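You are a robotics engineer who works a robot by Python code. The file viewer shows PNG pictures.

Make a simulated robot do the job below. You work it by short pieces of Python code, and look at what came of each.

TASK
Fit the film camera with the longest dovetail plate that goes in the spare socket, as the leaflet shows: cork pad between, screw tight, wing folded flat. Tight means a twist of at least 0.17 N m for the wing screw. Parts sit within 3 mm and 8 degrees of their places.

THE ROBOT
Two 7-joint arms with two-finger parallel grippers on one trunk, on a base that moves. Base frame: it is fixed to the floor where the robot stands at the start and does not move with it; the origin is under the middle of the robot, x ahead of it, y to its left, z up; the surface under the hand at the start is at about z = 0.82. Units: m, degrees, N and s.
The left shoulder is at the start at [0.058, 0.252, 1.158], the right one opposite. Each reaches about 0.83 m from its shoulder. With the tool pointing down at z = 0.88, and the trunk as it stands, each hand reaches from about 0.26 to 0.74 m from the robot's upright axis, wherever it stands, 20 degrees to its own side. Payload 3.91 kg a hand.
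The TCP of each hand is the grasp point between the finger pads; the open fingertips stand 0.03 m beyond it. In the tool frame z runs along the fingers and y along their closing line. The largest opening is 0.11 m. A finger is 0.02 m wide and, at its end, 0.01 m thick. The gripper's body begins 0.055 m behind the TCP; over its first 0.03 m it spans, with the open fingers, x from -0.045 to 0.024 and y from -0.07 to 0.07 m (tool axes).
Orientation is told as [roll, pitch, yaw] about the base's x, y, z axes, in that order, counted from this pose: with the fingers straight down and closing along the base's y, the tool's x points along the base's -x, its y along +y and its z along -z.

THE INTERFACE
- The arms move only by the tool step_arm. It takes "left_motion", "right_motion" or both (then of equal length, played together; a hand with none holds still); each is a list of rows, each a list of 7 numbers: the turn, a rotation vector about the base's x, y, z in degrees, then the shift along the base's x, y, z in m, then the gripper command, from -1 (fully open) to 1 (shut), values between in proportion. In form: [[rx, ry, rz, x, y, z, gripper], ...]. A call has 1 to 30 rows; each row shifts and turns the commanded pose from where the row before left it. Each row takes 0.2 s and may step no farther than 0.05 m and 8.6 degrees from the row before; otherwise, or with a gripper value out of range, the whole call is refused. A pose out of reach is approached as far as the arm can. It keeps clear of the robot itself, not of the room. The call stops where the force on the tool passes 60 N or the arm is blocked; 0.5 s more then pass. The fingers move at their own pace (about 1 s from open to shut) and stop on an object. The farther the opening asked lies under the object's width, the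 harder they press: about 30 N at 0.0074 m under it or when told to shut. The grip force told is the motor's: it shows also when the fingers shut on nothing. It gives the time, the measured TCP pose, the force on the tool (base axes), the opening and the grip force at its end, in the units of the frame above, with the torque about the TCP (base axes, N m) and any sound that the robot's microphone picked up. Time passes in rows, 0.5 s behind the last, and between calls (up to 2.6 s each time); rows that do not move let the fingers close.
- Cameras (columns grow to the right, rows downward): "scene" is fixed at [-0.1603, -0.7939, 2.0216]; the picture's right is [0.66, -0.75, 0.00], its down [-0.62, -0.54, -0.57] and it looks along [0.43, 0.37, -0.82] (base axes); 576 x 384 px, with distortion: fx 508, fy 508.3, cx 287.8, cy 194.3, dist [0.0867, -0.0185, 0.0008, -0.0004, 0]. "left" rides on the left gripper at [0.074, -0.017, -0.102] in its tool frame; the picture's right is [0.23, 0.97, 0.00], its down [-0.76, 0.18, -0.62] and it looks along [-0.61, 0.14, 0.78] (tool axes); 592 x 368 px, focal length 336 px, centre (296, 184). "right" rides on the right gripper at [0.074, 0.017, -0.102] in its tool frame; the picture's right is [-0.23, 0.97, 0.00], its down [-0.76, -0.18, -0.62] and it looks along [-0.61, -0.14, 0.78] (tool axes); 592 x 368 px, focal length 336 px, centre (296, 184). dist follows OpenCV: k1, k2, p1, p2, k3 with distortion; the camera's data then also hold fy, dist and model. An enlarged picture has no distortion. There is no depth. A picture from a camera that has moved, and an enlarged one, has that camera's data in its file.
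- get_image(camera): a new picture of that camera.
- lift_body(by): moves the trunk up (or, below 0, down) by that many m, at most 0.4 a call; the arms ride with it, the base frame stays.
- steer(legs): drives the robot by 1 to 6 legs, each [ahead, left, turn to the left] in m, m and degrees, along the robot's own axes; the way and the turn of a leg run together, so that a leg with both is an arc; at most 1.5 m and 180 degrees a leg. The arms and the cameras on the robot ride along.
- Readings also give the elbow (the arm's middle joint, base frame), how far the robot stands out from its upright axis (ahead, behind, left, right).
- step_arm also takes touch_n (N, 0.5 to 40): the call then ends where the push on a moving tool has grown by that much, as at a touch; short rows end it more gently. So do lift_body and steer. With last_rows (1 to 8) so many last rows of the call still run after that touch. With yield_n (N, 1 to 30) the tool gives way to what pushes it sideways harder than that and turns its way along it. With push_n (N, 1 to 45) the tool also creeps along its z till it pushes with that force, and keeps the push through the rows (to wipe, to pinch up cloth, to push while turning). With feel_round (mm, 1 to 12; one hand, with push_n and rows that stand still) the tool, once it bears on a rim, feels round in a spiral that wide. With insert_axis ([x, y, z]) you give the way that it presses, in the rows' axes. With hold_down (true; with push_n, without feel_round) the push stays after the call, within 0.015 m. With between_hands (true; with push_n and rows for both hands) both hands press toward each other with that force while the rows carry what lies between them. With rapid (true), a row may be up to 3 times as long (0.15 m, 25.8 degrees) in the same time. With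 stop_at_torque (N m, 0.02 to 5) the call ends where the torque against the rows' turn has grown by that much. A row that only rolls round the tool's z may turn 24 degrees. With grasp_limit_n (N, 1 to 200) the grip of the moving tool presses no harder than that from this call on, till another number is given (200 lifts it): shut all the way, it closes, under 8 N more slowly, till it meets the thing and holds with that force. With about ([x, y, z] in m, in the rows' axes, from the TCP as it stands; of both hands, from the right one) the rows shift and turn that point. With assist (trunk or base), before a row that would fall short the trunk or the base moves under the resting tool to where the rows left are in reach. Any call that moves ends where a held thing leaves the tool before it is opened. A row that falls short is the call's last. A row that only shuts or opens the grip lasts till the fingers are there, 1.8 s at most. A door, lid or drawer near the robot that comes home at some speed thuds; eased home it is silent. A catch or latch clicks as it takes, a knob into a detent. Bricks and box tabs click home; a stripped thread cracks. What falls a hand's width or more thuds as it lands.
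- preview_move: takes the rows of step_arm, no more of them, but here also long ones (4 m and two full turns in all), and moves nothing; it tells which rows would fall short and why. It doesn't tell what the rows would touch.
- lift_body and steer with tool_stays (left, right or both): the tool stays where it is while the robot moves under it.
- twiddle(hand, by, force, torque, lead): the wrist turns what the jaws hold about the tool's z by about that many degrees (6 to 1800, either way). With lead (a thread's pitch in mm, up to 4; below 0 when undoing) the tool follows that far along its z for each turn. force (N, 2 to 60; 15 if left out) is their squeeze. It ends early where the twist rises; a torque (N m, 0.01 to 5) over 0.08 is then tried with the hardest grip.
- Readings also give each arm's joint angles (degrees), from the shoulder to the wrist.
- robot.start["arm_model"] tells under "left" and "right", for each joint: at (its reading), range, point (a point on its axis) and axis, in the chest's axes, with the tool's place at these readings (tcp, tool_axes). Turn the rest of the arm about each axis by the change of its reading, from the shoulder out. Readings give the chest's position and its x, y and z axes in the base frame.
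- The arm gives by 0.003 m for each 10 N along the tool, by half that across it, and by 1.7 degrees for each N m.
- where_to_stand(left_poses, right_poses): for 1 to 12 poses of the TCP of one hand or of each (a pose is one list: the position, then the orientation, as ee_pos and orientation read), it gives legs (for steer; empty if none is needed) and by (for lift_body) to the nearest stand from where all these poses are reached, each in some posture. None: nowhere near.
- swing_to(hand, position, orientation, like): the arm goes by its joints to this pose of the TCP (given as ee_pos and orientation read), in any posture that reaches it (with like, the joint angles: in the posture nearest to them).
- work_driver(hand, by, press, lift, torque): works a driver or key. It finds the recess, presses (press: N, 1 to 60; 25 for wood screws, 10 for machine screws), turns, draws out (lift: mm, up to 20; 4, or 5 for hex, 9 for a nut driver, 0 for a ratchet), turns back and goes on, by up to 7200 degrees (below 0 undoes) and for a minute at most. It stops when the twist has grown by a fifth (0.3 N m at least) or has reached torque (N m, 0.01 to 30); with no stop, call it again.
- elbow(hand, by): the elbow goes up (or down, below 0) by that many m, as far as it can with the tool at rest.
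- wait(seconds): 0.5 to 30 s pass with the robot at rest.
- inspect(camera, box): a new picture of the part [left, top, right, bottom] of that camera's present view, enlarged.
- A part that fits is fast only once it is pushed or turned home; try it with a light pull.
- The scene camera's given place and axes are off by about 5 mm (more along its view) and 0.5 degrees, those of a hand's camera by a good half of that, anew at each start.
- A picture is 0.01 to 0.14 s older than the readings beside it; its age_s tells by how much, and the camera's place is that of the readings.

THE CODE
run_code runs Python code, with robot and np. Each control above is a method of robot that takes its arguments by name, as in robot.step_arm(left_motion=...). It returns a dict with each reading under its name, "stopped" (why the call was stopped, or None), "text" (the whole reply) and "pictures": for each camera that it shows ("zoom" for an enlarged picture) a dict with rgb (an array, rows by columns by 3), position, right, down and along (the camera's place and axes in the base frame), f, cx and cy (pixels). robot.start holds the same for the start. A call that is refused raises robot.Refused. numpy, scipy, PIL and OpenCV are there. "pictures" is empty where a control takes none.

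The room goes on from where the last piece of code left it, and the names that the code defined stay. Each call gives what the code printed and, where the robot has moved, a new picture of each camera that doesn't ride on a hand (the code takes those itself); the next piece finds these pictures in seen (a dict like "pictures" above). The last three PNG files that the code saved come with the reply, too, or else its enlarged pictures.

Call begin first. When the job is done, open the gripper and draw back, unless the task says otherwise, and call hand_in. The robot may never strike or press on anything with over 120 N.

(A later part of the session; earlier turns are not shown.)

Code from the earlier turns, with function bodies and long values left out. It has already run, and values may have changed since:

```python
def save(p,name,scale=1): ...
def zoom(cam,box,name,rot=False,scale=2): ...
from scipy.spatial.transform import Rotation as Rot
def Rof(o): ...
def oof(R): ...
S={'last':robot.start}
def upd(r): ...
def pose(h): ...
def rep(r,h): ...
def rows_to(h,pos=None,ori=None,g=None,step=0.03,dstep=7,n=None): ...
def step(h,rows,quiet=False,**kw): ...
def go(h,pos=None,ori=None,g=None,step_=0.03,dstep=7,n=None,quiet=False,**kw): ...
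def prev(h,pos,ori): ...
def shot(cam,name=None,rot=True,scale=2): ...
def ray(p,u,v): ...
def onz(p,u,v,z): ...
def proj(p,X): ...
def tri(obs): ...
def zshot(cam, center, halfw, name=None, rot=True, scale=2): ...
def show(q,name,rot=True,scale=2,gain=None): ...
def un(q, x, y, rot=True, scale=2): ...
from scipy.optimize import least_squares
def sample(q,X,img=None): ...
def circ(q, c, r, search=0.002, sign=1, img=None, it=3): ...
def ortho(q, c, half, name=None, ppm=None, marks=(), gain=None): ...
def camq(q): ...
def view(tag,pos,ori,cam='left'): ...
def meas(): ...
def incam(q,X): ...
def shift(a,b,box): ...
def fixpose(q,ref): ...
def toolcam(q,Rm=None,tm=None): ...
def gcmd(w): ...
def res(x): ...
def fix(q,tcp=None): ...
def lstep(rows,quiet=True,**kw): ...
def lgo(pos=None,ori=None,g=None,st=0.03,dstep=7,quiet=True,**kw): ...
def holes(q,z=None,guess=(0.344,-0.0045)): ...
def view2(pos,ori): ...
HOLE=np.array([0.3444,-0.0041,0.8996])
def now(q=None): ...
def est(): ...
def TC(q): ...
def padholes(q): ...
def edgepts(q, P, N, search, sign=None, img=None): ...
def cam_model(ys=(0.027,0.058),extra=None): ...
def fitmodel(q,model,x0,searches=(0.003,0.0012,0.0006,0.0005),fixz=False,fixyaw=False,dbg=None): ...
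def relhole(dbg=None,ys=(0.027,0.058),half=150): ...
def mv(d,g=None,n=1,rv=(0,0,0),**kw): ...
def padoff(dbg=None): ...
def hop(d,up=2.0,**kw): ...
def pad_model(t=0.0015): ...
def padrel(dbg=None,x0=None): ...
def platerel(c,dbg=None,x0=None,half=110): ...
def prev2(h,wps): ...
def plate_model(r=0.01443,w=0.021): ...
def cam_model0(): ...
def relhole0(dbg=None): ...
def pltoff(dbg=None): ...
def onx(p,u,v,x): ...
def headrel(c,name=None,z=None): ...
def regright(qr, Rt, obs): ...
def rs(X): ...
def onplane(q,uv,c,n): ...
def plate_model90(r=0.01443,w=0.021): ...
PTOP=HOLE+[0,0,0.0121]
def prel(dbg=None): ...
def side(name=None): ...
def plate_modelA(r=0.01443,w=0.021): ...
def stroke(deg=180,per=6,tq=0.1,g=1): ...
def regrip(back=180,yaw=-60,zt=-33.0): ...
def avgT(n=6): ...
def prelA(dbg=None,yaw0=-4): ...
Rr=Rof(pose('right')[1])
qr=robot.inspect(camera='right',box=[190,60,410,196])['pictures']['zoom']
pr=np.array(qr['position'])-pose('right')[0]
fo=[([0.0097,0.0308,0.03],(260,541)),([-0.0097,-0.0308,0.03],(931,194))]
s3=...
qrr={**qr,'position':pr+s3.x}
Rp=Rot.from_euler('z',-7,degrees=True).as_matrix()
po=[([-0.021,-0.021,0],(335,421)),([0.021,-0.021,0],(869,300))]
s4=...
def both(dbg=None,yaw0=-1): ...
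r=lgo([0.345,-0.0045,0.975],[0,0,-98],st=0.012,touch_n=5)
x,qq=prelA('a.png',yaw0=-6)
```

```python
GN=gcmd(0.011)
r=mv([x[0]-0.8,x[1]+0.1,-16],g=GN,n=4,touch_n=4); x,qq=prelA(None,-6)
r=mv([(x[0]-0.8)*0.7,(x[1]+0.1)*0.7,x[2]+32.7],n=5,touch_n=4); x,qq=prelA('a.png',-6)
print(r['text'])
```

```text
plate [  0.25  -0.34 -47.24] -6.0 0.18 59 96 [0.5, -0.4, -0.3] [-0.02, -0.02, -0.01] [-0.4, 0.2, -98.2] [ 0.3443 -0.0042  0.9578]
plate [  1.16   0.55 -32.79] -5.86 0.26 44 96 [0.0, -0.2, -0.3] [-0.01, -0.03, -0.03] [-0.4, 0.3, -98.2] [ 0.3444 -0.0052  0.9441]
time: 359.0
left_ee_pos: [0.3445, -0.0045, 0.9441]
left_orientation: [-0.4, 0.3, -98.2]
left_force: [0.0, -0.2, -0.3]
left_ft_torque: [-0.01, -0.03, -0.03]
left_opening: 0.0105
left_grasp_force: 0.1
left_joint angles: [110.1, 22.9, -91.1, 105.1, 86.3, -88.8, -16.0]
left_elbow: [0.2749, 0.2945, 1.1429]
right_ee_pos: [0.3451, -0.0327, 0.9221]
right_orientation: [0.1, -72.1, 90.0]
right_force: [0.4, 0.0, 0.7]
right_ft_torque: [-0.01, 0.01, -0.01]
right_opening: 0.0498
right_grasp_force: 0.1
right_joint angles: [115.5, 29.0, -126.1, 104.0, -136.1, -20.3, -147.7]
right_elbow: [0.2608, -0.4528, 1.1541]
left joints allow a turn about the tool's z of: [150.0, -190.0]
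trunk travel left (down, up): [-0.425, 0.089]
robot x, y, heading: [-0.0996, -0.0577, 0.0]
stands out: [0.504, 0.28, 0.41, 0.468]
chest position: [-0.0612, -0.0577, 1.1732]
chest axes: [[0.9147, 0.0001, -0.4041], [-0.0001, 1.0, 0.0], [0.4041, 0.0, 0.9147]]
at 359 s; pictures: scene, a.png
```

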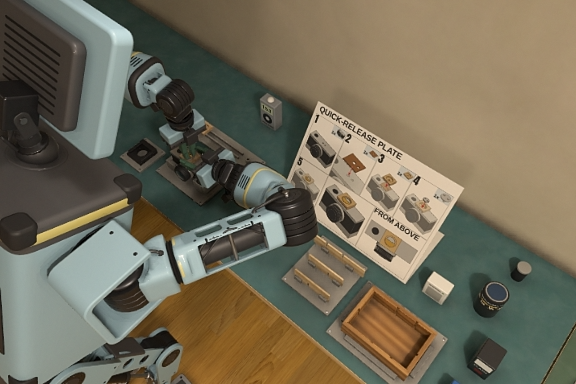

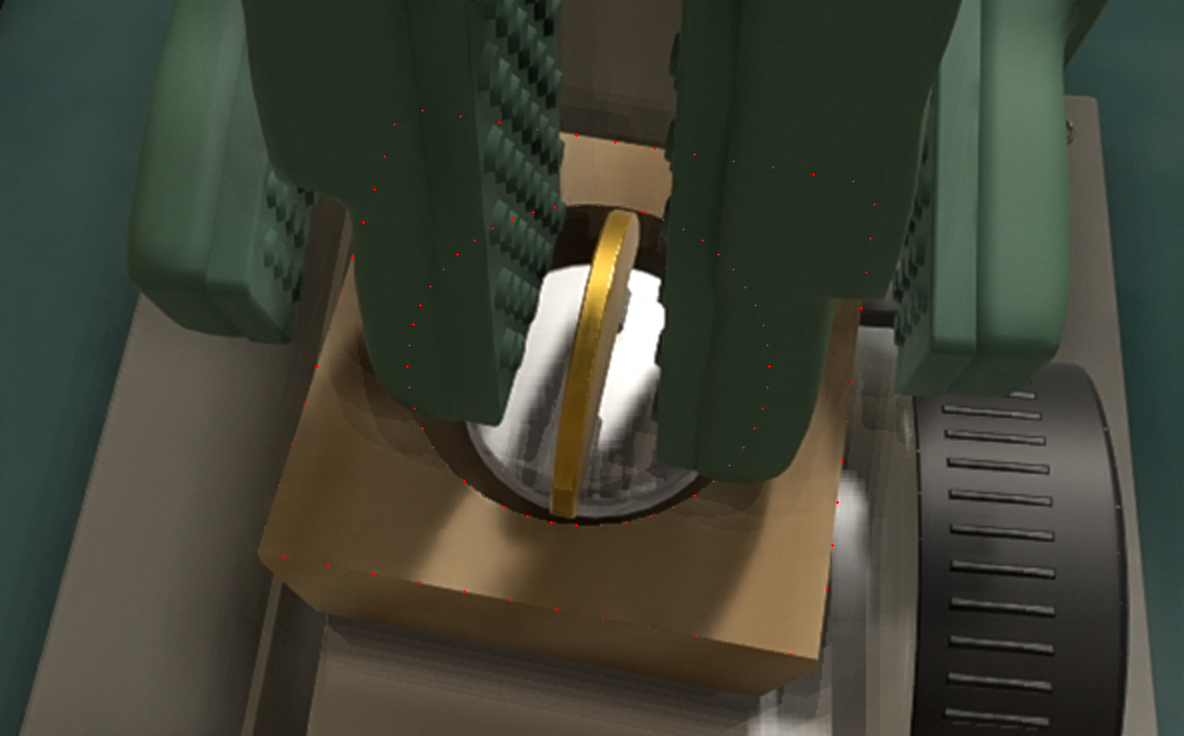

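```python
r=lstep([[0,0,0,0,0,0,1]]); r=lstep([[0,0,0,0,0,0,1]]*2,quiet=False)
r=lstep([[0,0,3,0,0,0,1]]*11,quiet=False,stop_at_torque=0.2); print(r['right_force'])
if not r['stopped']: r=lstep([[0,0,3,0,0,0,1]]*22,quiet=False,stop_at_torque=0.2); print(r['right_force'])
x,qq=prelA('a.png',-5)
```

```text
left t 360.1 pos [0.3447, -0.0046, 0.9441] ori [-0.3, 0.2, -97.9] F [0.9, 0.4, 1.1] T [0.01, -0.02, 0.0] open 0.0006 gf 30.0 stopped None
   > left joints allow a turn about the tool's z of: [150.0, -190.0]
left t 363.1 pos [0.345, -0.0044, 0.9442] ori [-0.1, 0.2, -65.2] F [0.3, 0.9, 0.6] T [0.01, -0.01, -0.04] open 0.0006 gf 29.8 stopped None
   > left joints allow a turn about the tool's z of: [190.0, -150.0]
[-0.6, 0.6, 0.1]
left t 367.7 pos [0.3447, -0.0041, 0.9445] ori [0.1, 0.0, 0.6] F [1.3, 1.8, -0.2] T [0.08, -0.04, -0.04] open 0.0006 gf 30.3 stopped None
   > left joints allow a turn about the tool's z of: [250.0, -90.0]
[-0.1, -0.7, 0.3]
plate [ -0.08  -0.36 -32.81] -3.04 0.18 53 96 [1.3, 1.8, -0.2] [0.08, -0.04, -0.04] [0.1, 0.0, 0.6] [ 0.3447 -0.0041  0.9442]
at 368 s; pictures: scene, a.png
```

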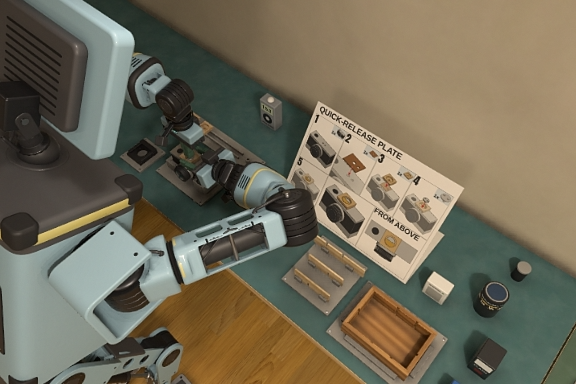

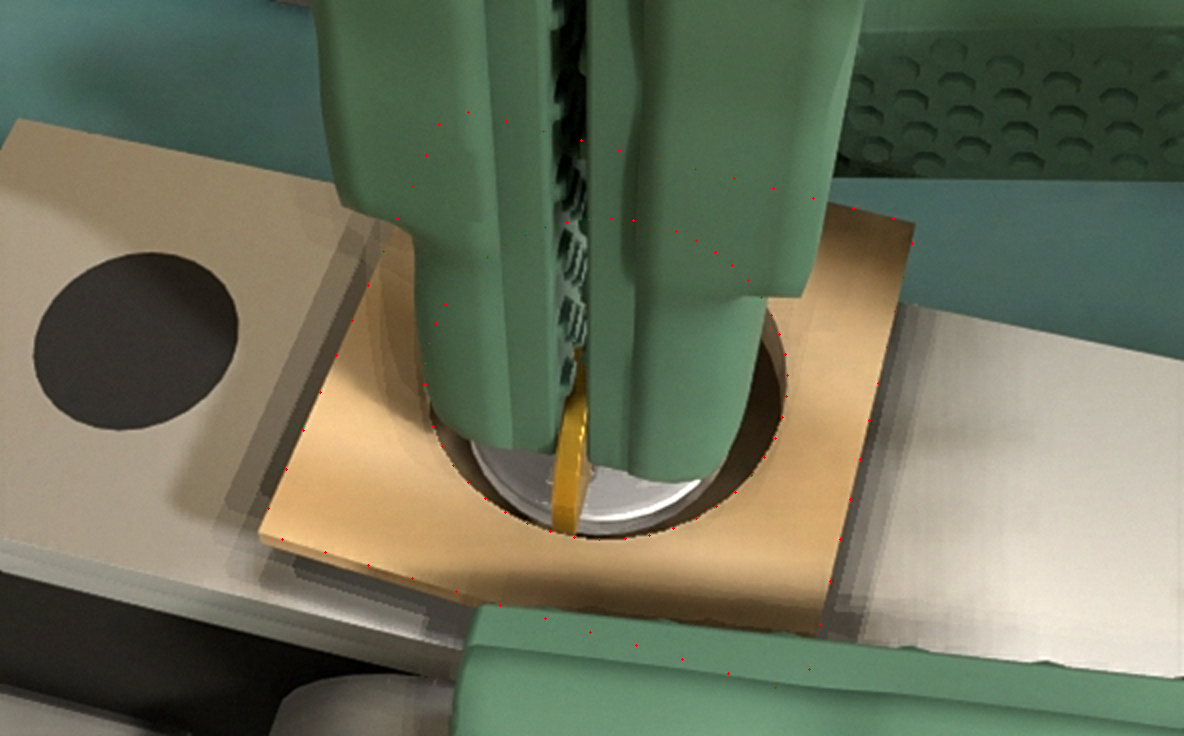

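```python
r=step('right',[[0,0,0,0,0,0,1]],grasp_limit_n=7); r=step('right',[[0,0,0,0,0,0,1]]*4); rep(r,'left')
x,qq=prelA('a.png',-2)
def camyaw0():
    P,N,_=cam_model0(); k=(P[:,1]>0.025)
    P2=[];N2=[]
    for th in np.linspace(0,2*np.pi,30,endpoint=False):
        n=np.array([np.cos(th),np.sin(th),0]); P2.append(np.array([0,0.04201,0])+n*0.00891); N2.append(n)
    for y in list(np.linspace(0.04,0.06,8))+list(np.linspace(-0.06,-0.03,10)): P2.append([0.01997,y,0]); N2.append([1,0,0])
    q=zshot('left',HOLE+[0,-0.007,0],158); qq=fix(q,[0,0,0]); t=now(q)
    x,e,n,nt=fitmodel(qq,(np.r_[P[k],P2],np.r_[N[k],N2],None),[*(HOLE-t),0],searches=(0.002,0.0012,0.0006,0.0005),dbg='b.png')
    print('camera',(x[:3]*1e3).round(2),np.degrees(x[3]).round(2),n,nt); return x
xx=camyaw0()
```

```text
right t 368.4 pos [0.3438, -0.0323, 0.9219] ori [0.4, -72.2, 89.6] F [-1.6, -0.5, -0.7] T [0.0, 0.02, -0.02] open 0.0427 gf 4.5 stopped None
   > right joints allow a turn about the tool's z of: [340.0, -40.0]
right t 369.3 pos [0.3438, -0.0323, 0.9219] ori [0.4, -72.2, 89.6] F [-2.2, -1.2, -0.4] T [0.02, -0.02, 0.01] open 0.0427 gf 5.5 stopped None
   > right joints allow a turn about the tool's z of: [340.0, -40.0]
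left t 369.3 pos [0.3449, -0.0041, 0.9445] ori [0.2, 0.0, 0.8] F [2.0, 2.3, 0.0] T [0.05, -0.04, 0.01] open 0.0006 gf 29.8 stopped None
   > right joints allow a turn about the tool's z of: [340.0, -40.0]
plate [ 3.000e-02 -2.900e-01 -3.289e+01] -2.64 0.24 51 96 [2.0, 2.3, 0.0] [0.05, -0.04, 0.01] [0.2, 0.0, 0.8] [ 0.3449 -0.004   0.9442]
camera [ -0.6  -0.1 -44.7] 0.27 80 85
at 369 s; pictures: scene, a.png, b.png
```

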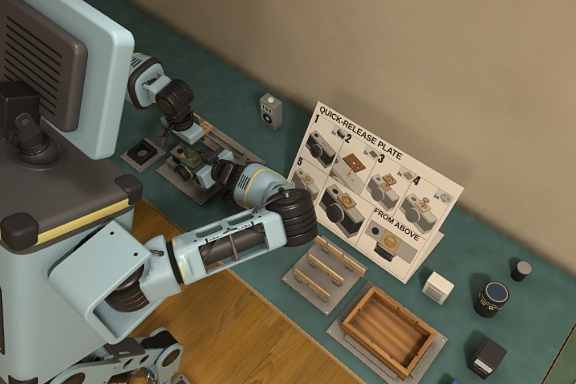

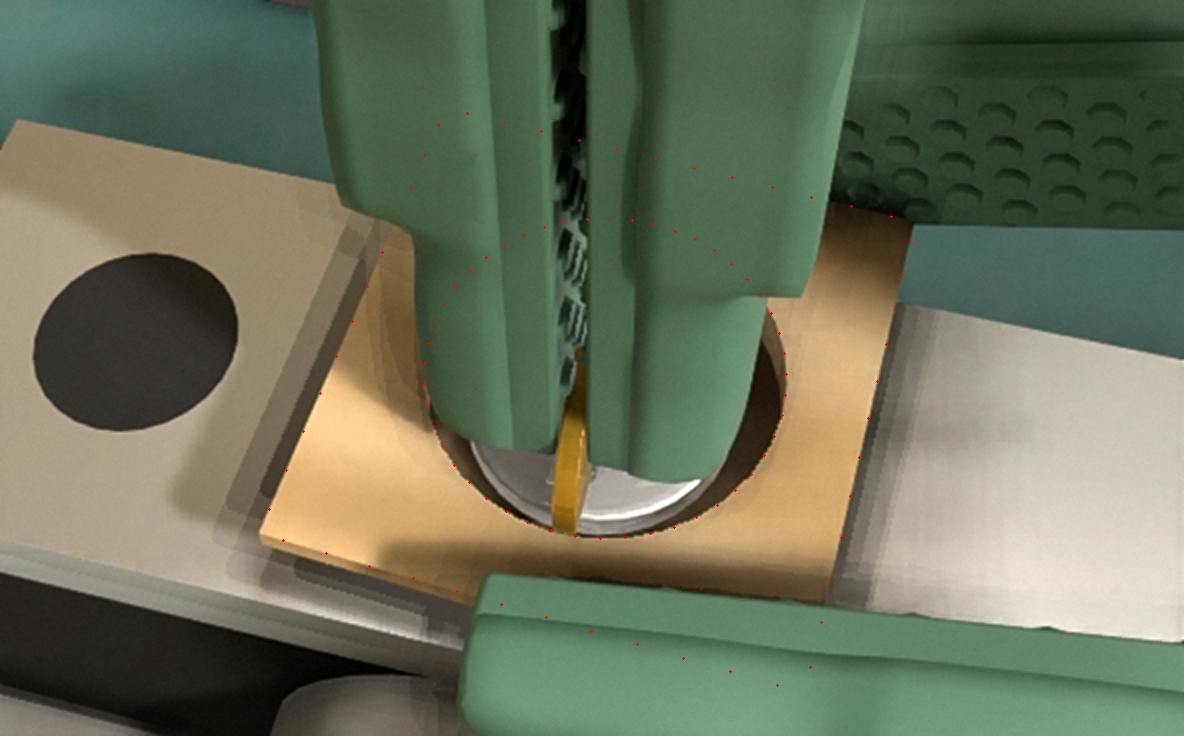

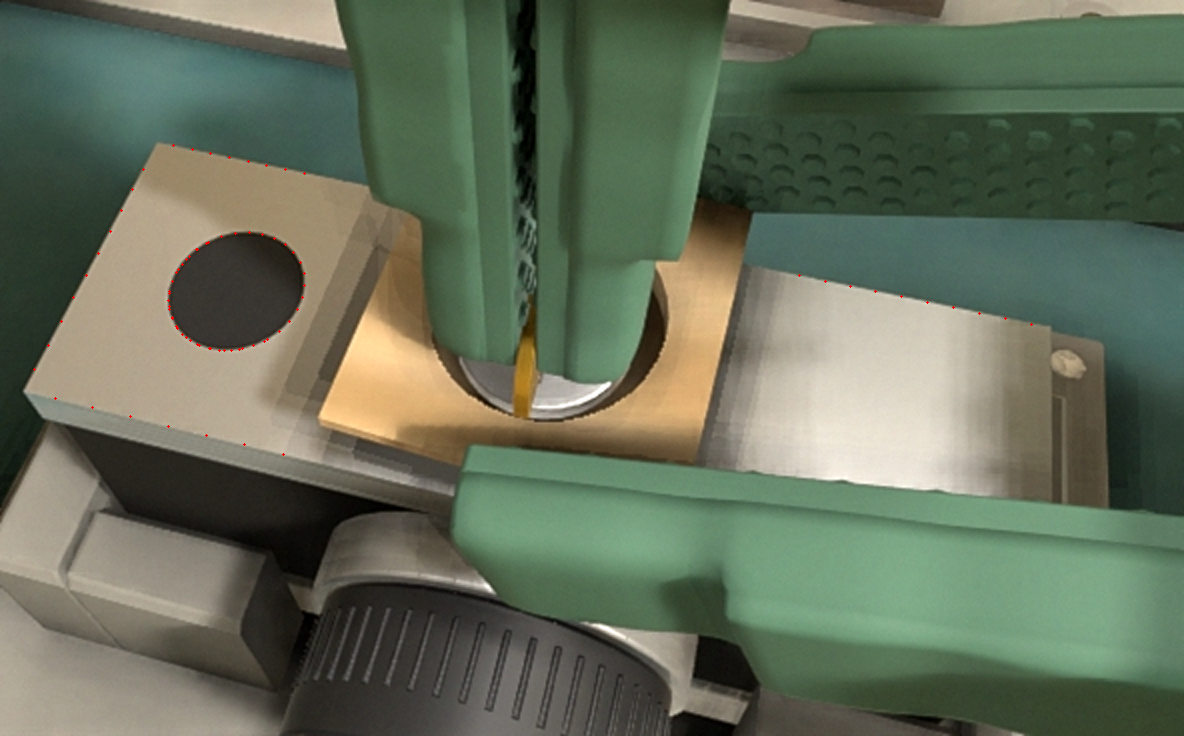

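```python
for lim in (14,30):
    r=step('right',[[0,0,0,0,0,0,1]]*4,grasp_limit_n=lim,quiet=True); r=step('right',[[0,0,0,0,0,0,1]]*4)
    x,qq=prelA('a.png',-2); xx=camyaw0()
    if abs(r['right_ft_torque'][2])>0.2: break
```

```text
right t 371.1 pos [0.3438, -0.0323, 0.9219] ori [0.6, -72.2, 89.4] F [-1.6, 0.0, 0.5] T [-0.02, 0.01, -0.07] open 0.0417 gf 13.7 stopped None
   > right joints allow a turn about the tool's z of: [340.0, -40.0]
plate [  0.04  -0.29 -32.84] -1.48 0.18 50 96 [3.0, 2.9, 0.1] [0.1, -0.07, -0.01] [0.2, -0.1, 0.8] [ 0.3448 -0.0041  0.9442]
camera [ -0.59  -0.13 -44.67] 0.28 80 85
right t 372.9 pos [0.344, -0.0325, 0.9219] ori [0.8, -72.3, 89.3] F [-3.2, 1.8, 0.9] T [0.02, 0.03, 0.03] open 0.0414 gf 28.6 stopped None
   > right joints allow a turn about the tool's z of: [340.0, -40.0]
plate [ 3.000e-02 -3.500e-01 -3.283e+01] -1.11 0.22 46 96 [3.3, 1.9, 1.2] [0.04, -0.08, 0.0] [0.1, 0.0, 0.8] [ 0.3449 -0.0042  0.9442]
camera [ -0.55  -0.11 -44.78] 0.29 80 85
at 373 s; pictures: scene, a.png, b.png
```

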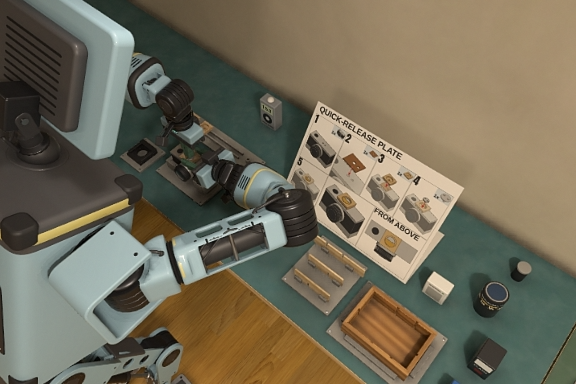

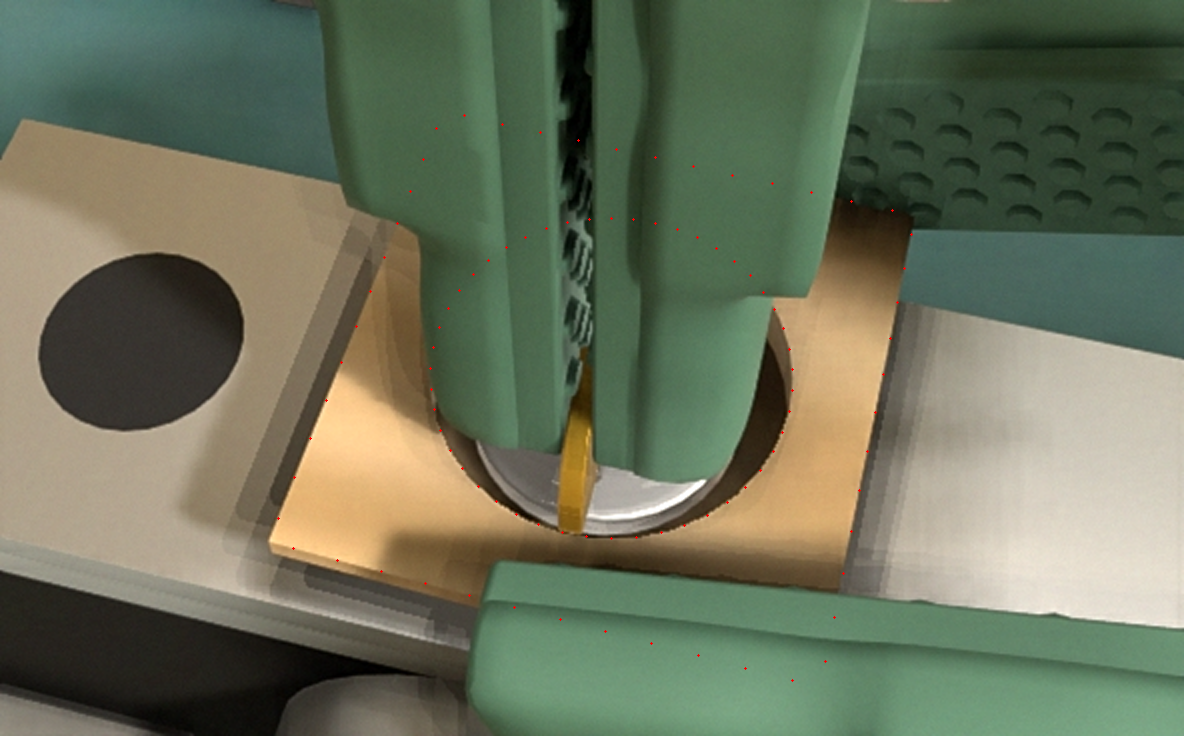

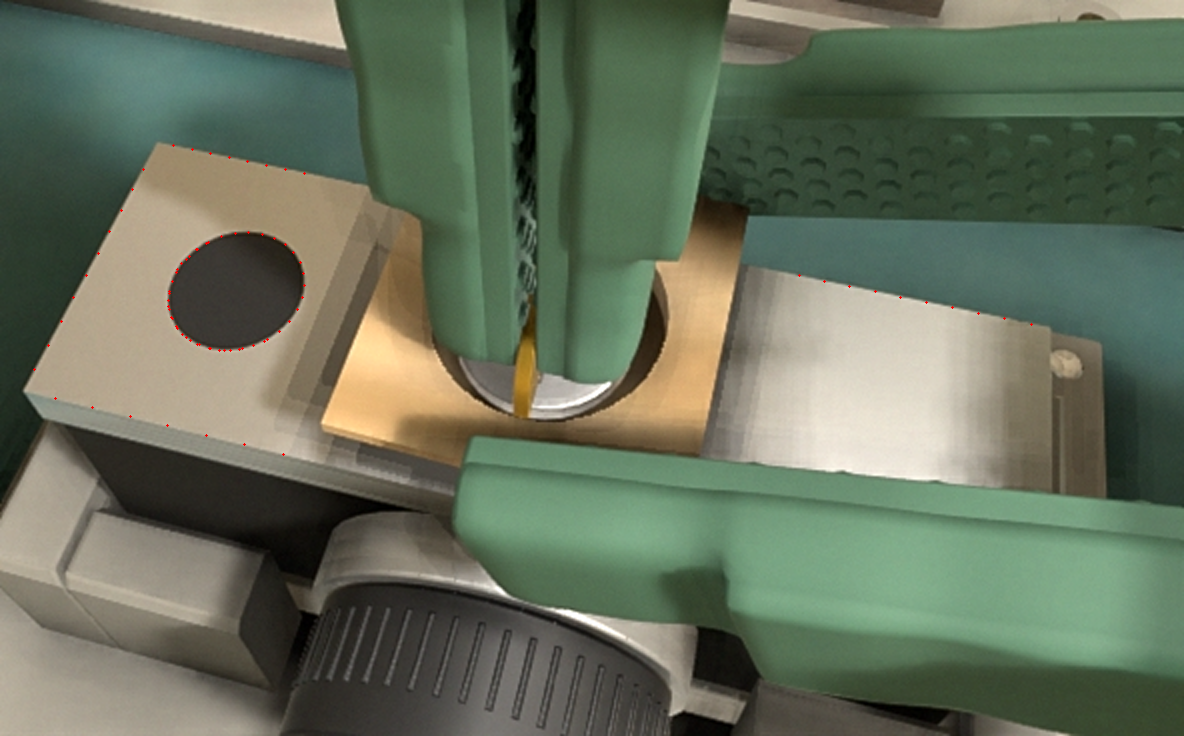

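```python
def avg2(n=5):
    T=[];F=[];TR=[];FR=[]
    for i in range(n):
        r=upd(robot.wait(seconds=0.5)); T.append(r['left_ft_torque']); F.append(r['left_mean force']); TR.append(r['right_ft_torque']); FR.append(r['right_mean force'])
        if any(k in r['text'] for k in('sound','crack','click','thud')): print(r['text'])
    T,F,TR,FR=[np.mean(a,0) for a in (T,F,TR,FR)]
    print('yaw',S['last']['left_orientation'][2],'TL',T.round(3),'FL',F.round(1),'| TR',TR.round(2),'FR',FR.round(1),S['last']['left_opening']); return T,F,TR,FR
def snd(r):
    for line in r['text'].split('\n'):
        if any(k in line for k in('sound','crack','click','thud','heard','microphone')): print('SOUND',line)
for i in range(6):
    r=lstep([[0,0,-2,0,0,0,1]]*15,stop_at_torque=0.14); snd(r); print('  end T',r['left_ft_torque'])
    T,F,TR,FR=avg2(4)
    if T[2]>0.14 or r['stopped']: break
x,qq=prelA('a.png',-2)
```

```text
end T [-0.02, 0.0, 0.15]
yaw -28.9 TL [-0.018 -0.002  0.082] FL [ 2.2 -2.1  0.1] | TR [-0.01  0.01 -0.04] FR [-2.3  1.1  0.5] 0.0006
left t 386.5 pos [0.3433, -0.0032, 0.9439] ori [0.0, -0.1, -52.5] F [0.4, -1.0, 0.8] T [0.02, 0.02, 0.07] open 0.0006 gf 29.8 stopped stopped in row 14 (left hand): the torque grew by the amount asked; the commanded pose is now the measured one
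   > left joints allow a turn about the tool's z of: [200.0, -140.0]
   > stopped in row 14 (left hand): the torque grew by the amount asked; the commanded pose is now the measured one
  end T [0.02, 0.02, 0.07]
yaw -52.5 TL [0.02  0.01  0.048] FL [ 0.2 -0.7 -0.2] | TR [-0.    0.04 -0.09] FR [-0.2  0.2  0.2] 0.0006
plate [ 1.000e-02  6.000e-02 -3.275e+01] -1.42 0.17 45 96 [-0.6, -0.5, 0.9] [0.03, 0.06, 0.05] [-0.1, -0.1, -52.5] [ 0.3437 -0.0041  0.9438]
at 389 s; pictures: scene, a.png
```

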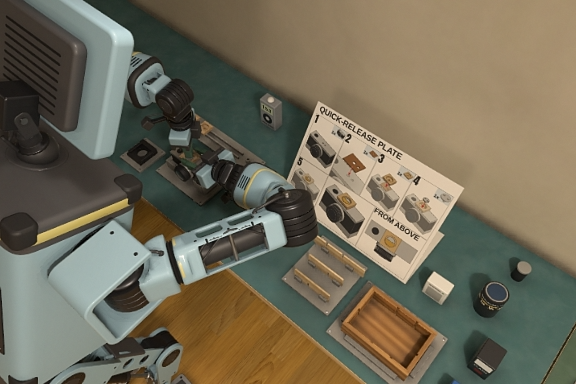

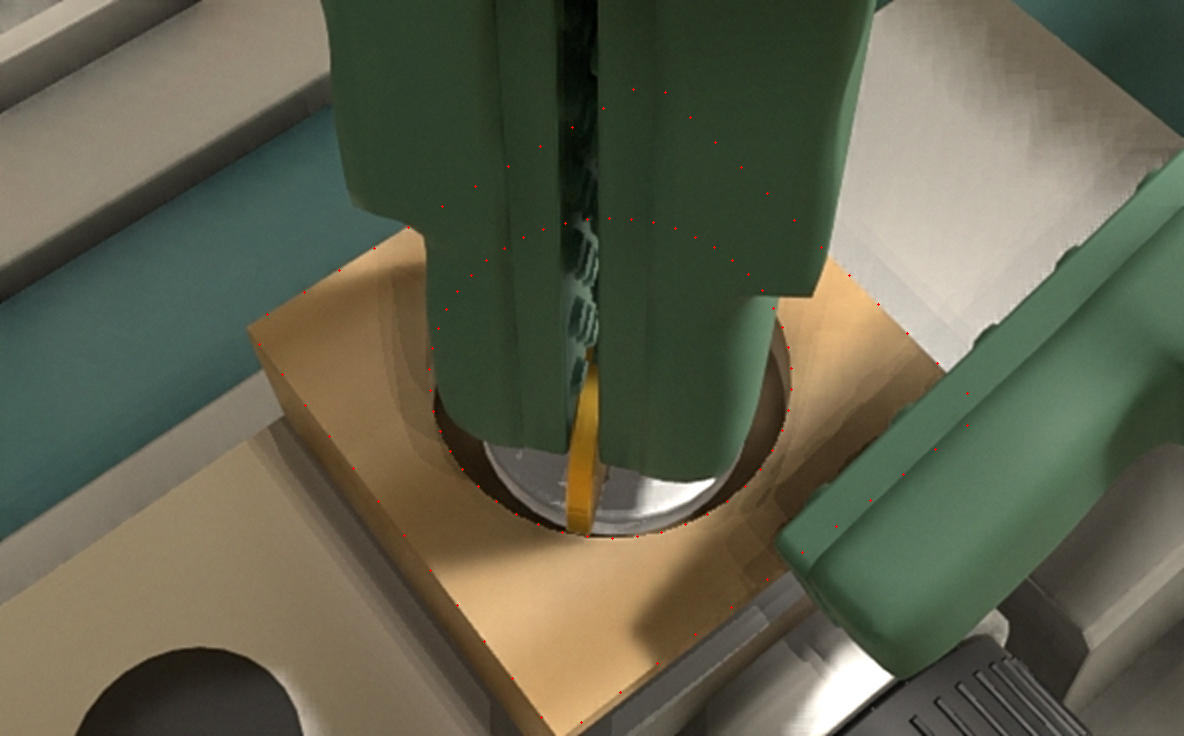

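```python
LOG=[]
def tstep(deg=5,n=3,tq=0.3):
    r=step('left',[[0,0,-deg/n,0,0,0,1]]*n,quiet=True,stop_at_torque=tq); snd(r)
    FR=np.array(r['right_force']); TRz=r['right_ft_torque'][2]+0.028*FR[0]
    LOG.append((r['left_orientation'][2],r['left_ft_torque'][2]))
    print('t',r['time'],'yaw',r['left_orientation'][2],'TL',r['left_ft_torque'],'FL',r['left_force'],'TRz',round(TRz,2),'open',r['left_opening'],'STOP' if r['stopped'] else ''); return r
for i in range(8):
    r=tstep()
    if r['stopped'] or r['left_ft_torque'][2]>0.24: break
```

```text
t 389.6 yaw -57.0 TL [-0.04, -0.01, 0.22] FL [-0.5, 0.6, 0.2] TRz -0.12 open 0.0007 
t 390.6 yaw -62.3 TL [0.01, 0.03, 0.23] FL [-0.7, 0.7, 0.5] TRz -0.15 open 0.0007 
t 391.4 yaw -67.2 TL [-0.04, -0.04, 0.21] FL [1.2, -1.1, 0.4] TRz -0.2 open 0.0009 
t 392.2 yaw -72.1 TL [0.0, -0.01, 0.24] FL [1.1, -1.0, 0.0] TRz -0.24 open 0.0009 
t 393.0 yaw -77.3 TL [0.08, 0.01, 0.26] FL [-0.2, 0.2, -0.1] TRz -0.19 open 0.0009
at 393 s; pictures: scene
```

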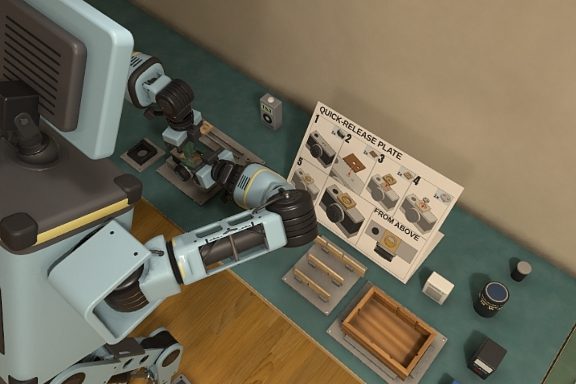

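```python
T,F,TR,FR=avg2(4)
x,qq=prelA(None,-2)
r=step('right',[[0,0,0,0,0,0,gcmd(0.052)]]*2)
T,F,TR,FR=avg2(3)
for i in range(3):
    r=tstep(4)
    if r['stopped']: break
T,F,TR,FR=avg2(4)
x,qq=prelA('a.png',-2)
```

```text
yaw -77.5 TL [0.045 0.015 0.148] FL [-0.4 -0.2 -0.1] | TR [ 0.    0.11 -0.19] FR [-0.2 -0.  -0. ] 0.0008
plate [ -0.08   0.35 -32.67] -1.43 0.19 47 96 [-0.6, 0.6, 1.1] [0.0, 0.03, 0.13] [0.0, -0.1, -77.5] [ 0.3444 -0.0045  0.9437]
right t 395.9 pos [0.344, -0.0323, 0.9219] ori [1.2, -72.2, 88.6] F [-0.7, -0.4, 0.2] T [-0.02, 0.01, 0.01] open 0.0522 gf 0.1 stopped None
   > right joints allow a turn about the tool's z of: [340.0, -40.0]
yaw -77.6 TL [-0.003  0.037  0.043] FL [-0.7 -0.3  0.1] | TR [ 0.02  0.01 -0.01] FR [ 0.1 -0.   0.1] 0.0007
t 398.2 yaw -81.3 TL [0.03, 0.01, 0.05] FL [-0.2, 0.5, -0.9] TRz -0.01 open 0.0007 
t 399.0 yaw -85.5 TL [0.05, 0.02, 0.05] FL [0.8, -0.9, 0.4] TRz -0.0 open 0.0007 
t 399.8 yaw -89.2 TL [-0.16, 0.09, 0.13] FL [-1.0, 0.6, 1.6] TRz -0.0 open 0.0008 
yaw -89.3 TL [-0.038  0.065  0.038] FL [-0.3 -0.2  0. ] | TR [-0.    0.   -0.01] FR [ 0.   0.2 -0. ] 0.0008
plate [  0.61   0.43 -32.71] -3.45 0.14 54 96 [-0.6, 0.1, -0.2] [-0.02, 0.06, 0.04] [-0.1, -0.3, -89.3] [ 0.3435 -0.0043  0.9437]
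at 402 s; pictures: scene, a.png
```

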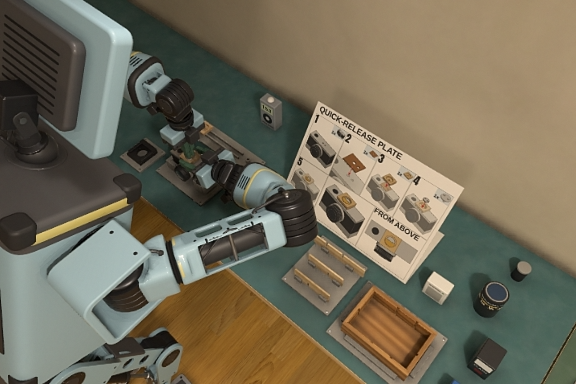

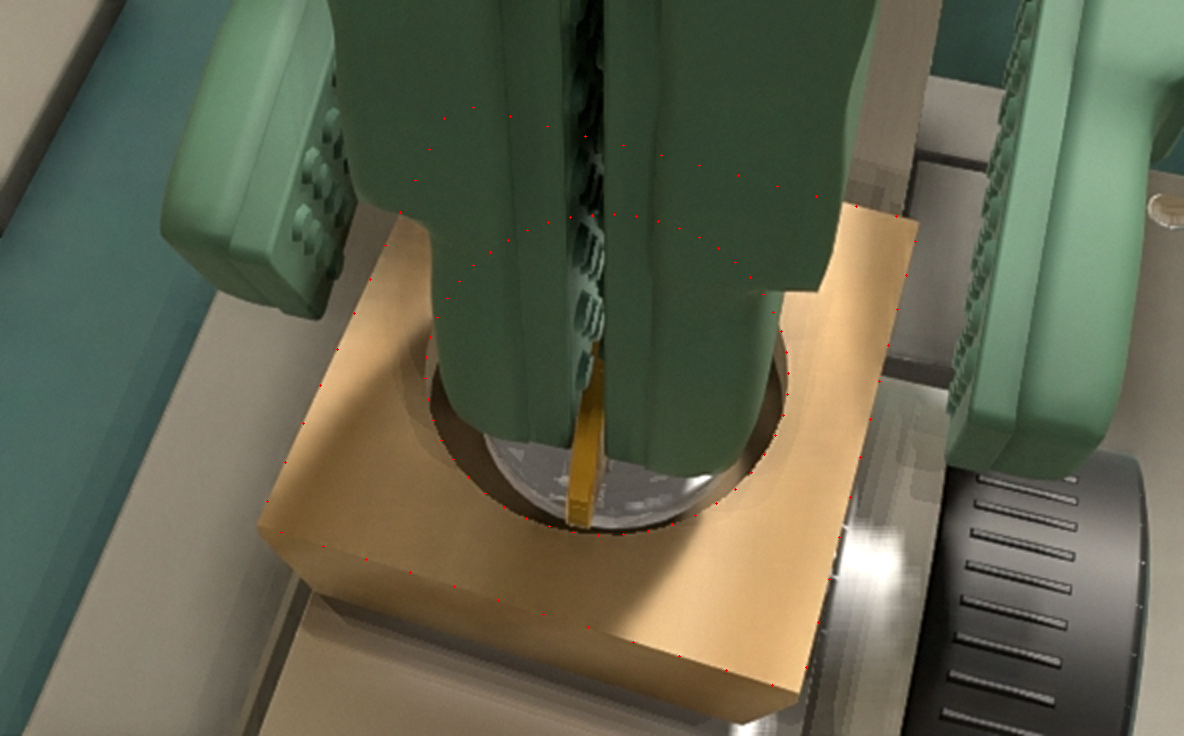

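```python
def pyaw(y0):
    q=zshot('left',PTOP,105); t=now(q); qq=fix(q,[0,0,0])
    x,e,n,nt=fitmodel(qq,plate_modelA(),[*(PTOP-t),np.radians(y0)],searches=(0.002,0.0015,0.001,0.0006,0.0005)); return np.degrees(x[3]),x[:3]*1e3,n,q
py=-3.5
for i in range(12):
    r=tstep(5,tq=0.2); py,xp,n,q=pyaw(py); print('     plate',round(py,2),xp.round(2),n)
    if r['stopped'] or r['left_ft_torque'][2]>0.2 or py<-7.8: break
show(q,'a.png')
```

```text
t 402.7 yaw -94.4 TL [-0.22, 0.07, 0.1] FL [-0.4, -0.1, -0.5] TRz 0.05 open 0.0008 
     plate -4.01 [  0.71   0.5  -32.78] 53
t 403.7 yaw -99.3 TL [-0.13, 0.09, 0.11] FL [-0.1, 0.0, 0.5] TRz 0.04 open 0.0008 
     plate -4.46 [  0.67   0.49 -32.75] 62
t 404.7 yaw -104.6 TL [0.04, 0.05, 0.09] FL [0.1, -0.6, -0.6] TRz -0.0 open 0.0008 
     plate -4.9 [  0.83   0.49 -32.84] 59
t 406.0 yaw -109.7 TL [-0.05, 0.09, 0.08] FL [-0.8, 0.1, 0.6] TRz -0.02 open 0.0008 
     plate -5.6 [  0.78   0.28 -32.91] 57
t 407.3 yaw -114.4 TL [0.07, 0.07, 0.15] FL [-0.1, 0.6, -0.3] TRz 0.04 open 0.0008 
     plate -6.19 [  0.76   0.36 -32.93] 57
t 408.1 yaw -119.5 TL [0.09, 0.08, 0.15] FL [-0.8, 0.0, -2.0] TRz 0.03 open 0.0008 
     plate -6.6 [  0.97   0.3  -32.76] 55
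t 409.2 yaw -124.5 TL [0.15, 0.05, 0.18] FL [-0.9, -0.4, -0.5] TRz 0.0 open 0.0008 
     plate -7.25 [  1.02   0.32 -32.74] 60
t 410.0 yaw -129.3 TL [0.05, 0.06, 0.23] FL [-0.3, -0.1, -0.6] TRz -0.02 open 0.0008 
     plate -7.71 [  1.07   0.42 -32.52] 57
at 410 s; pictures: scene, a.png
```

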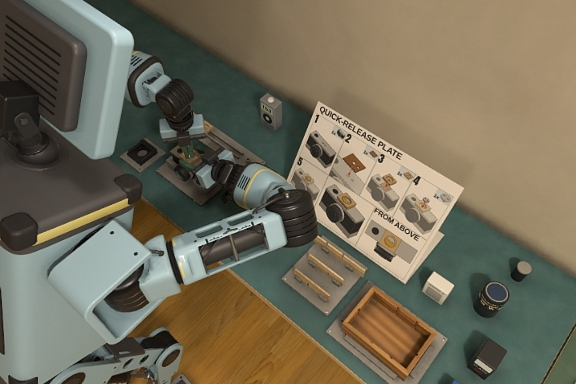

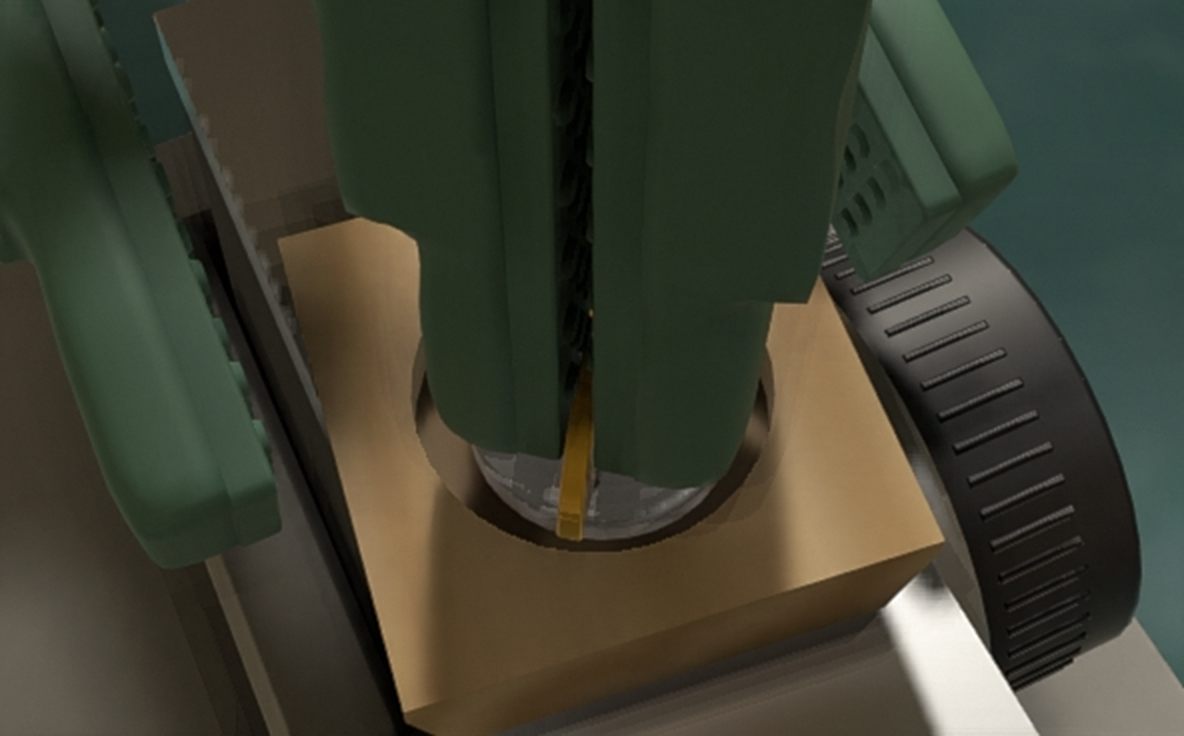

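```python
r=step('left',[[0,0,2,0,0,0,1]]*20,stop_at_torque=0.5); snd(r); py,xp,n,q=pyaw(-6); print('plate',round(py,2),xp.round(2),n)
r=step('left',[[0,0,3.3,0,0,0,1]]*30,stop_at_torque=0.3); snd(r); py,xp,n,q=pyaw(-3); print('plate',round(py,2),xp.round(2),n)
xx=camyaw0()
Rr=Rof(pose('right')[1]); yax=Rr[:,1]; print('closing axis heading',np.degrees(np.arctan2(-yax[1],-yax[0])),'tilt',np.degrees(np.arcsin(yax[2])),pose('right'))
show(q,'a.png')
```

```text
left t 414.6 pos [0.3433, -0.0033, 0.9438] ori [-0.1, -0.1, -89.9] F [0.3, -0.5, 0.2] T [-0.22, 0.01, -0.12] open 0.0008 gf 30.3 stopped None
   > left joints allow a turn about the tool's z of: [160.0, -180.0]
plate -3.95 [  0.64   0.58 -32.74] 51
left t 420.8 pos [0.3433, -0.0042, 0.944] ori [-0.3, -0.1, 9.1] F [1.5, 1.4, 0.0] T [0.0, -0.05, -0.01] open 0.0008 gf 30.1 stopped None
   > left joints allow a turn about the tool's z of: [260.0, -80.0]
plate -1.5 [  0.09  -0.41 -32.92] 53
camera [ -0.59  -0.29 -44.64] 0.53 77 85
closing axis heading -0.3574291179760017 tilt 0.3668100536347071 (array([ 0.3438, -0.0332,  0.921 ]), array([  1.2, -72.2,  88.5]))
at 421 s; pictures: scene, b.png, a.png
```

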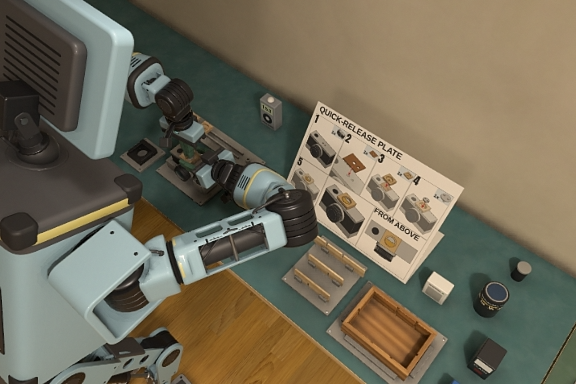

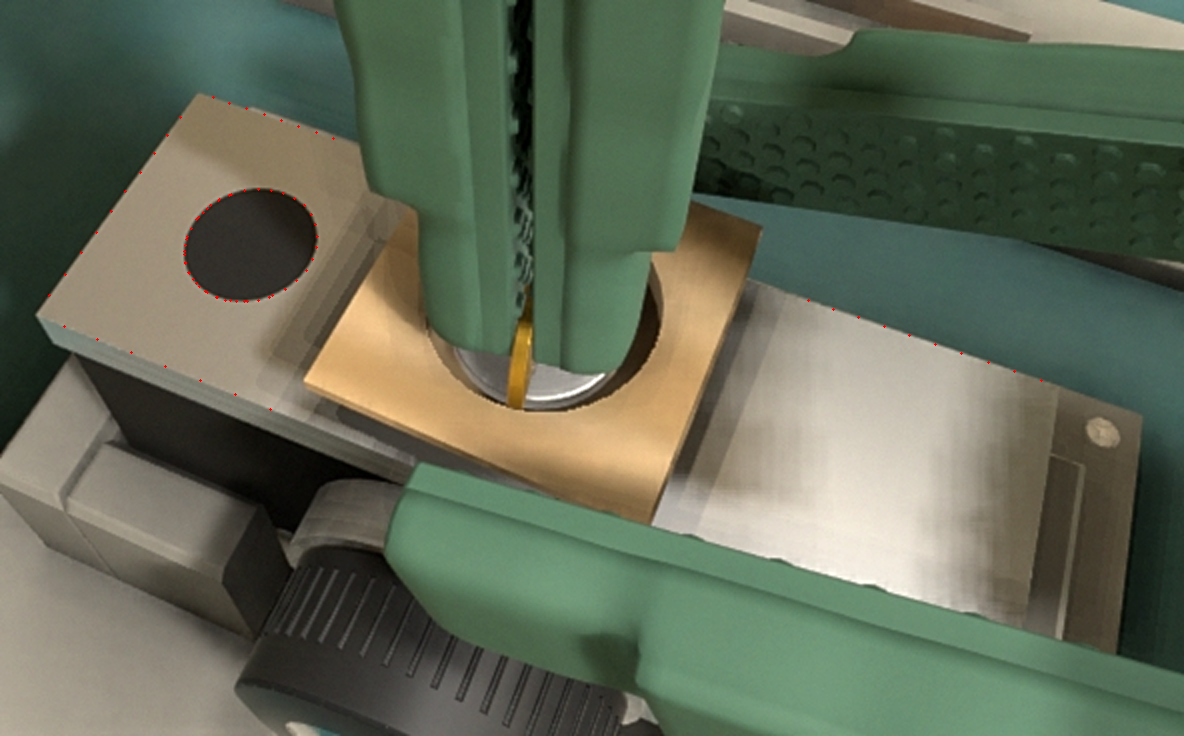

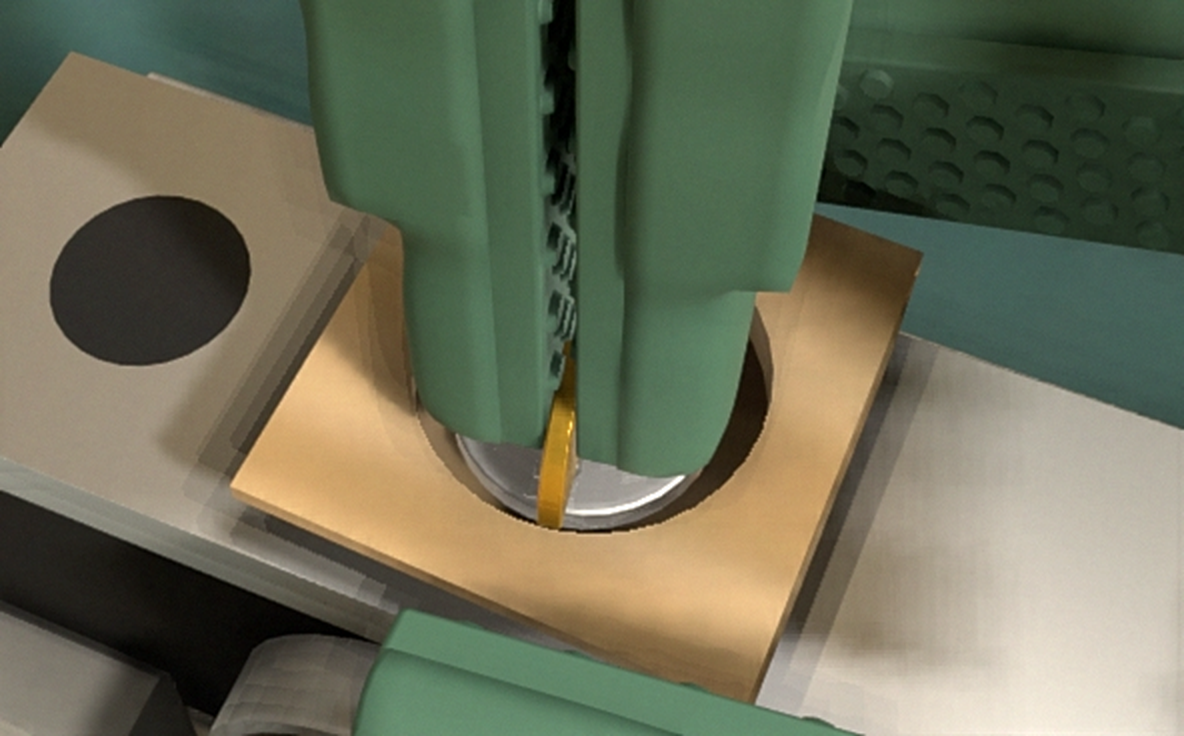

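```python
print(robot.preview_move(left_motion=[[0,0,5,0,0,0,1]]*12)['text'])
r=step('left',[[0,0,3,0,0,0,1]]*8,stop_at_torque=0.15); snd(r); print(r['right_force'])
py,xp,n,q=pyaw(-1); print('plate',round(py,2),xp.round(2),n)
p=shot('right','a.png')
```

```text
every row is in reach
left t 422.8 pos [0.3433, -0.0045, 0.9441] ori [-0.2, 0.0, 33.3] F [0.0, 0.1, -0.4] T [-0.04, -0.01, -0.02] open 0.0008 gf 29.9 stopped None
   > left joints allow a turn about the tool's z of: [280.0, -60.0]
[-0.2, 0.2, 0.2]
plate -1.34 [  0.19  -0.66 -32.97] 55
at 423 s; pictures: scene, a.png
```

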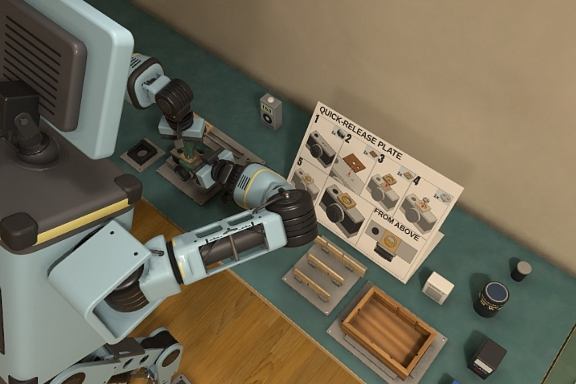

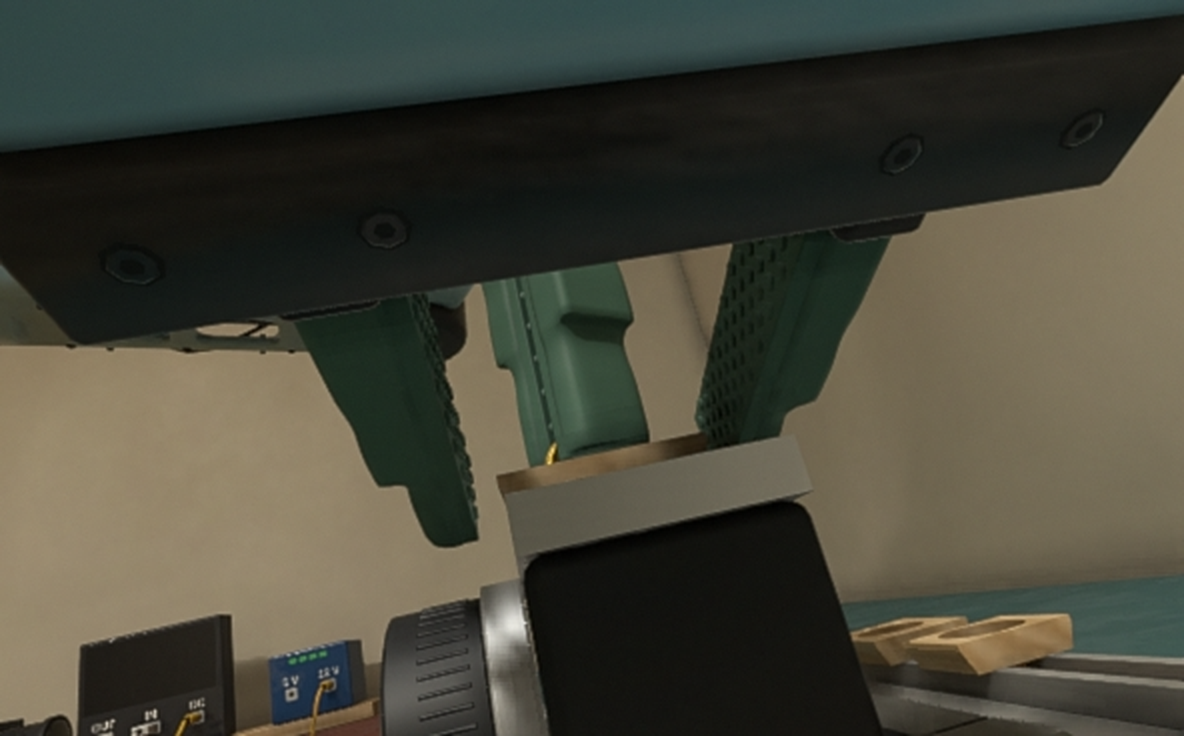

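```python
r=step('right',[[0,0,0,0,0,0,1]],grasp_limit_n=30,quiet=True); r=step('right',[[0,0,0,0,0,0,1]]*3)
py,xp,n,q=pyaw(-1); print('plate',round(py,2),xp.round(2),n)
r=step('right',[[0,0,0.6,0,0,0,1]]*6,about=[0,0.0165,-0.01],stop_at_torque=0.2); snd(r); rep(r,'left')
py,xp,n,q=pyaw(2); print('plate',round(py,2),xp.round(2),n); xx=camyaw0()
```

```text
right t 424.4 pos [0.344, -0.0333, 0.921] ori [1.4, -72.2, 88.4] F [-0.5, 0.0, -0.3] T [-0.04, 0.0, -0.01] open 0.0412 gf 29.6 stopped None
   > right joints allow a turn about the tool's z of: [340.0, -40.0]
plate 0.57 [ -0.32  -0.83 -33.05] 47
right t 425.9 pos [0.3454, -0.0326, 0.9213] ori [1.0, -72.2, 92.8] F [0.1, -0.1, -0.6] T [-0.02, -0.01, -0.03] open 0.0412 gf 29.6 stopped None
   > right joints allow a turn about the tool's z of: [330.0, -40.0]
left t 425.9 pos [0.3435, -0.0045, 0.9441] ori [-0.3, 0.0, 33.3] F [0.0, -1.1, -0.4] T [-0.05, 0.01, 0.0] open 0.0008 gf 29.8 stopped None
   > right joints allow a turn about the tool's z of: [330.0, -40.0]
plate 4.5 [ -1.04  -0.89 -33.07] 50
camera [ -0.51  -0.48 -44.86] 0.03 61 85
at 426 s; pictures: scene, b.png
```

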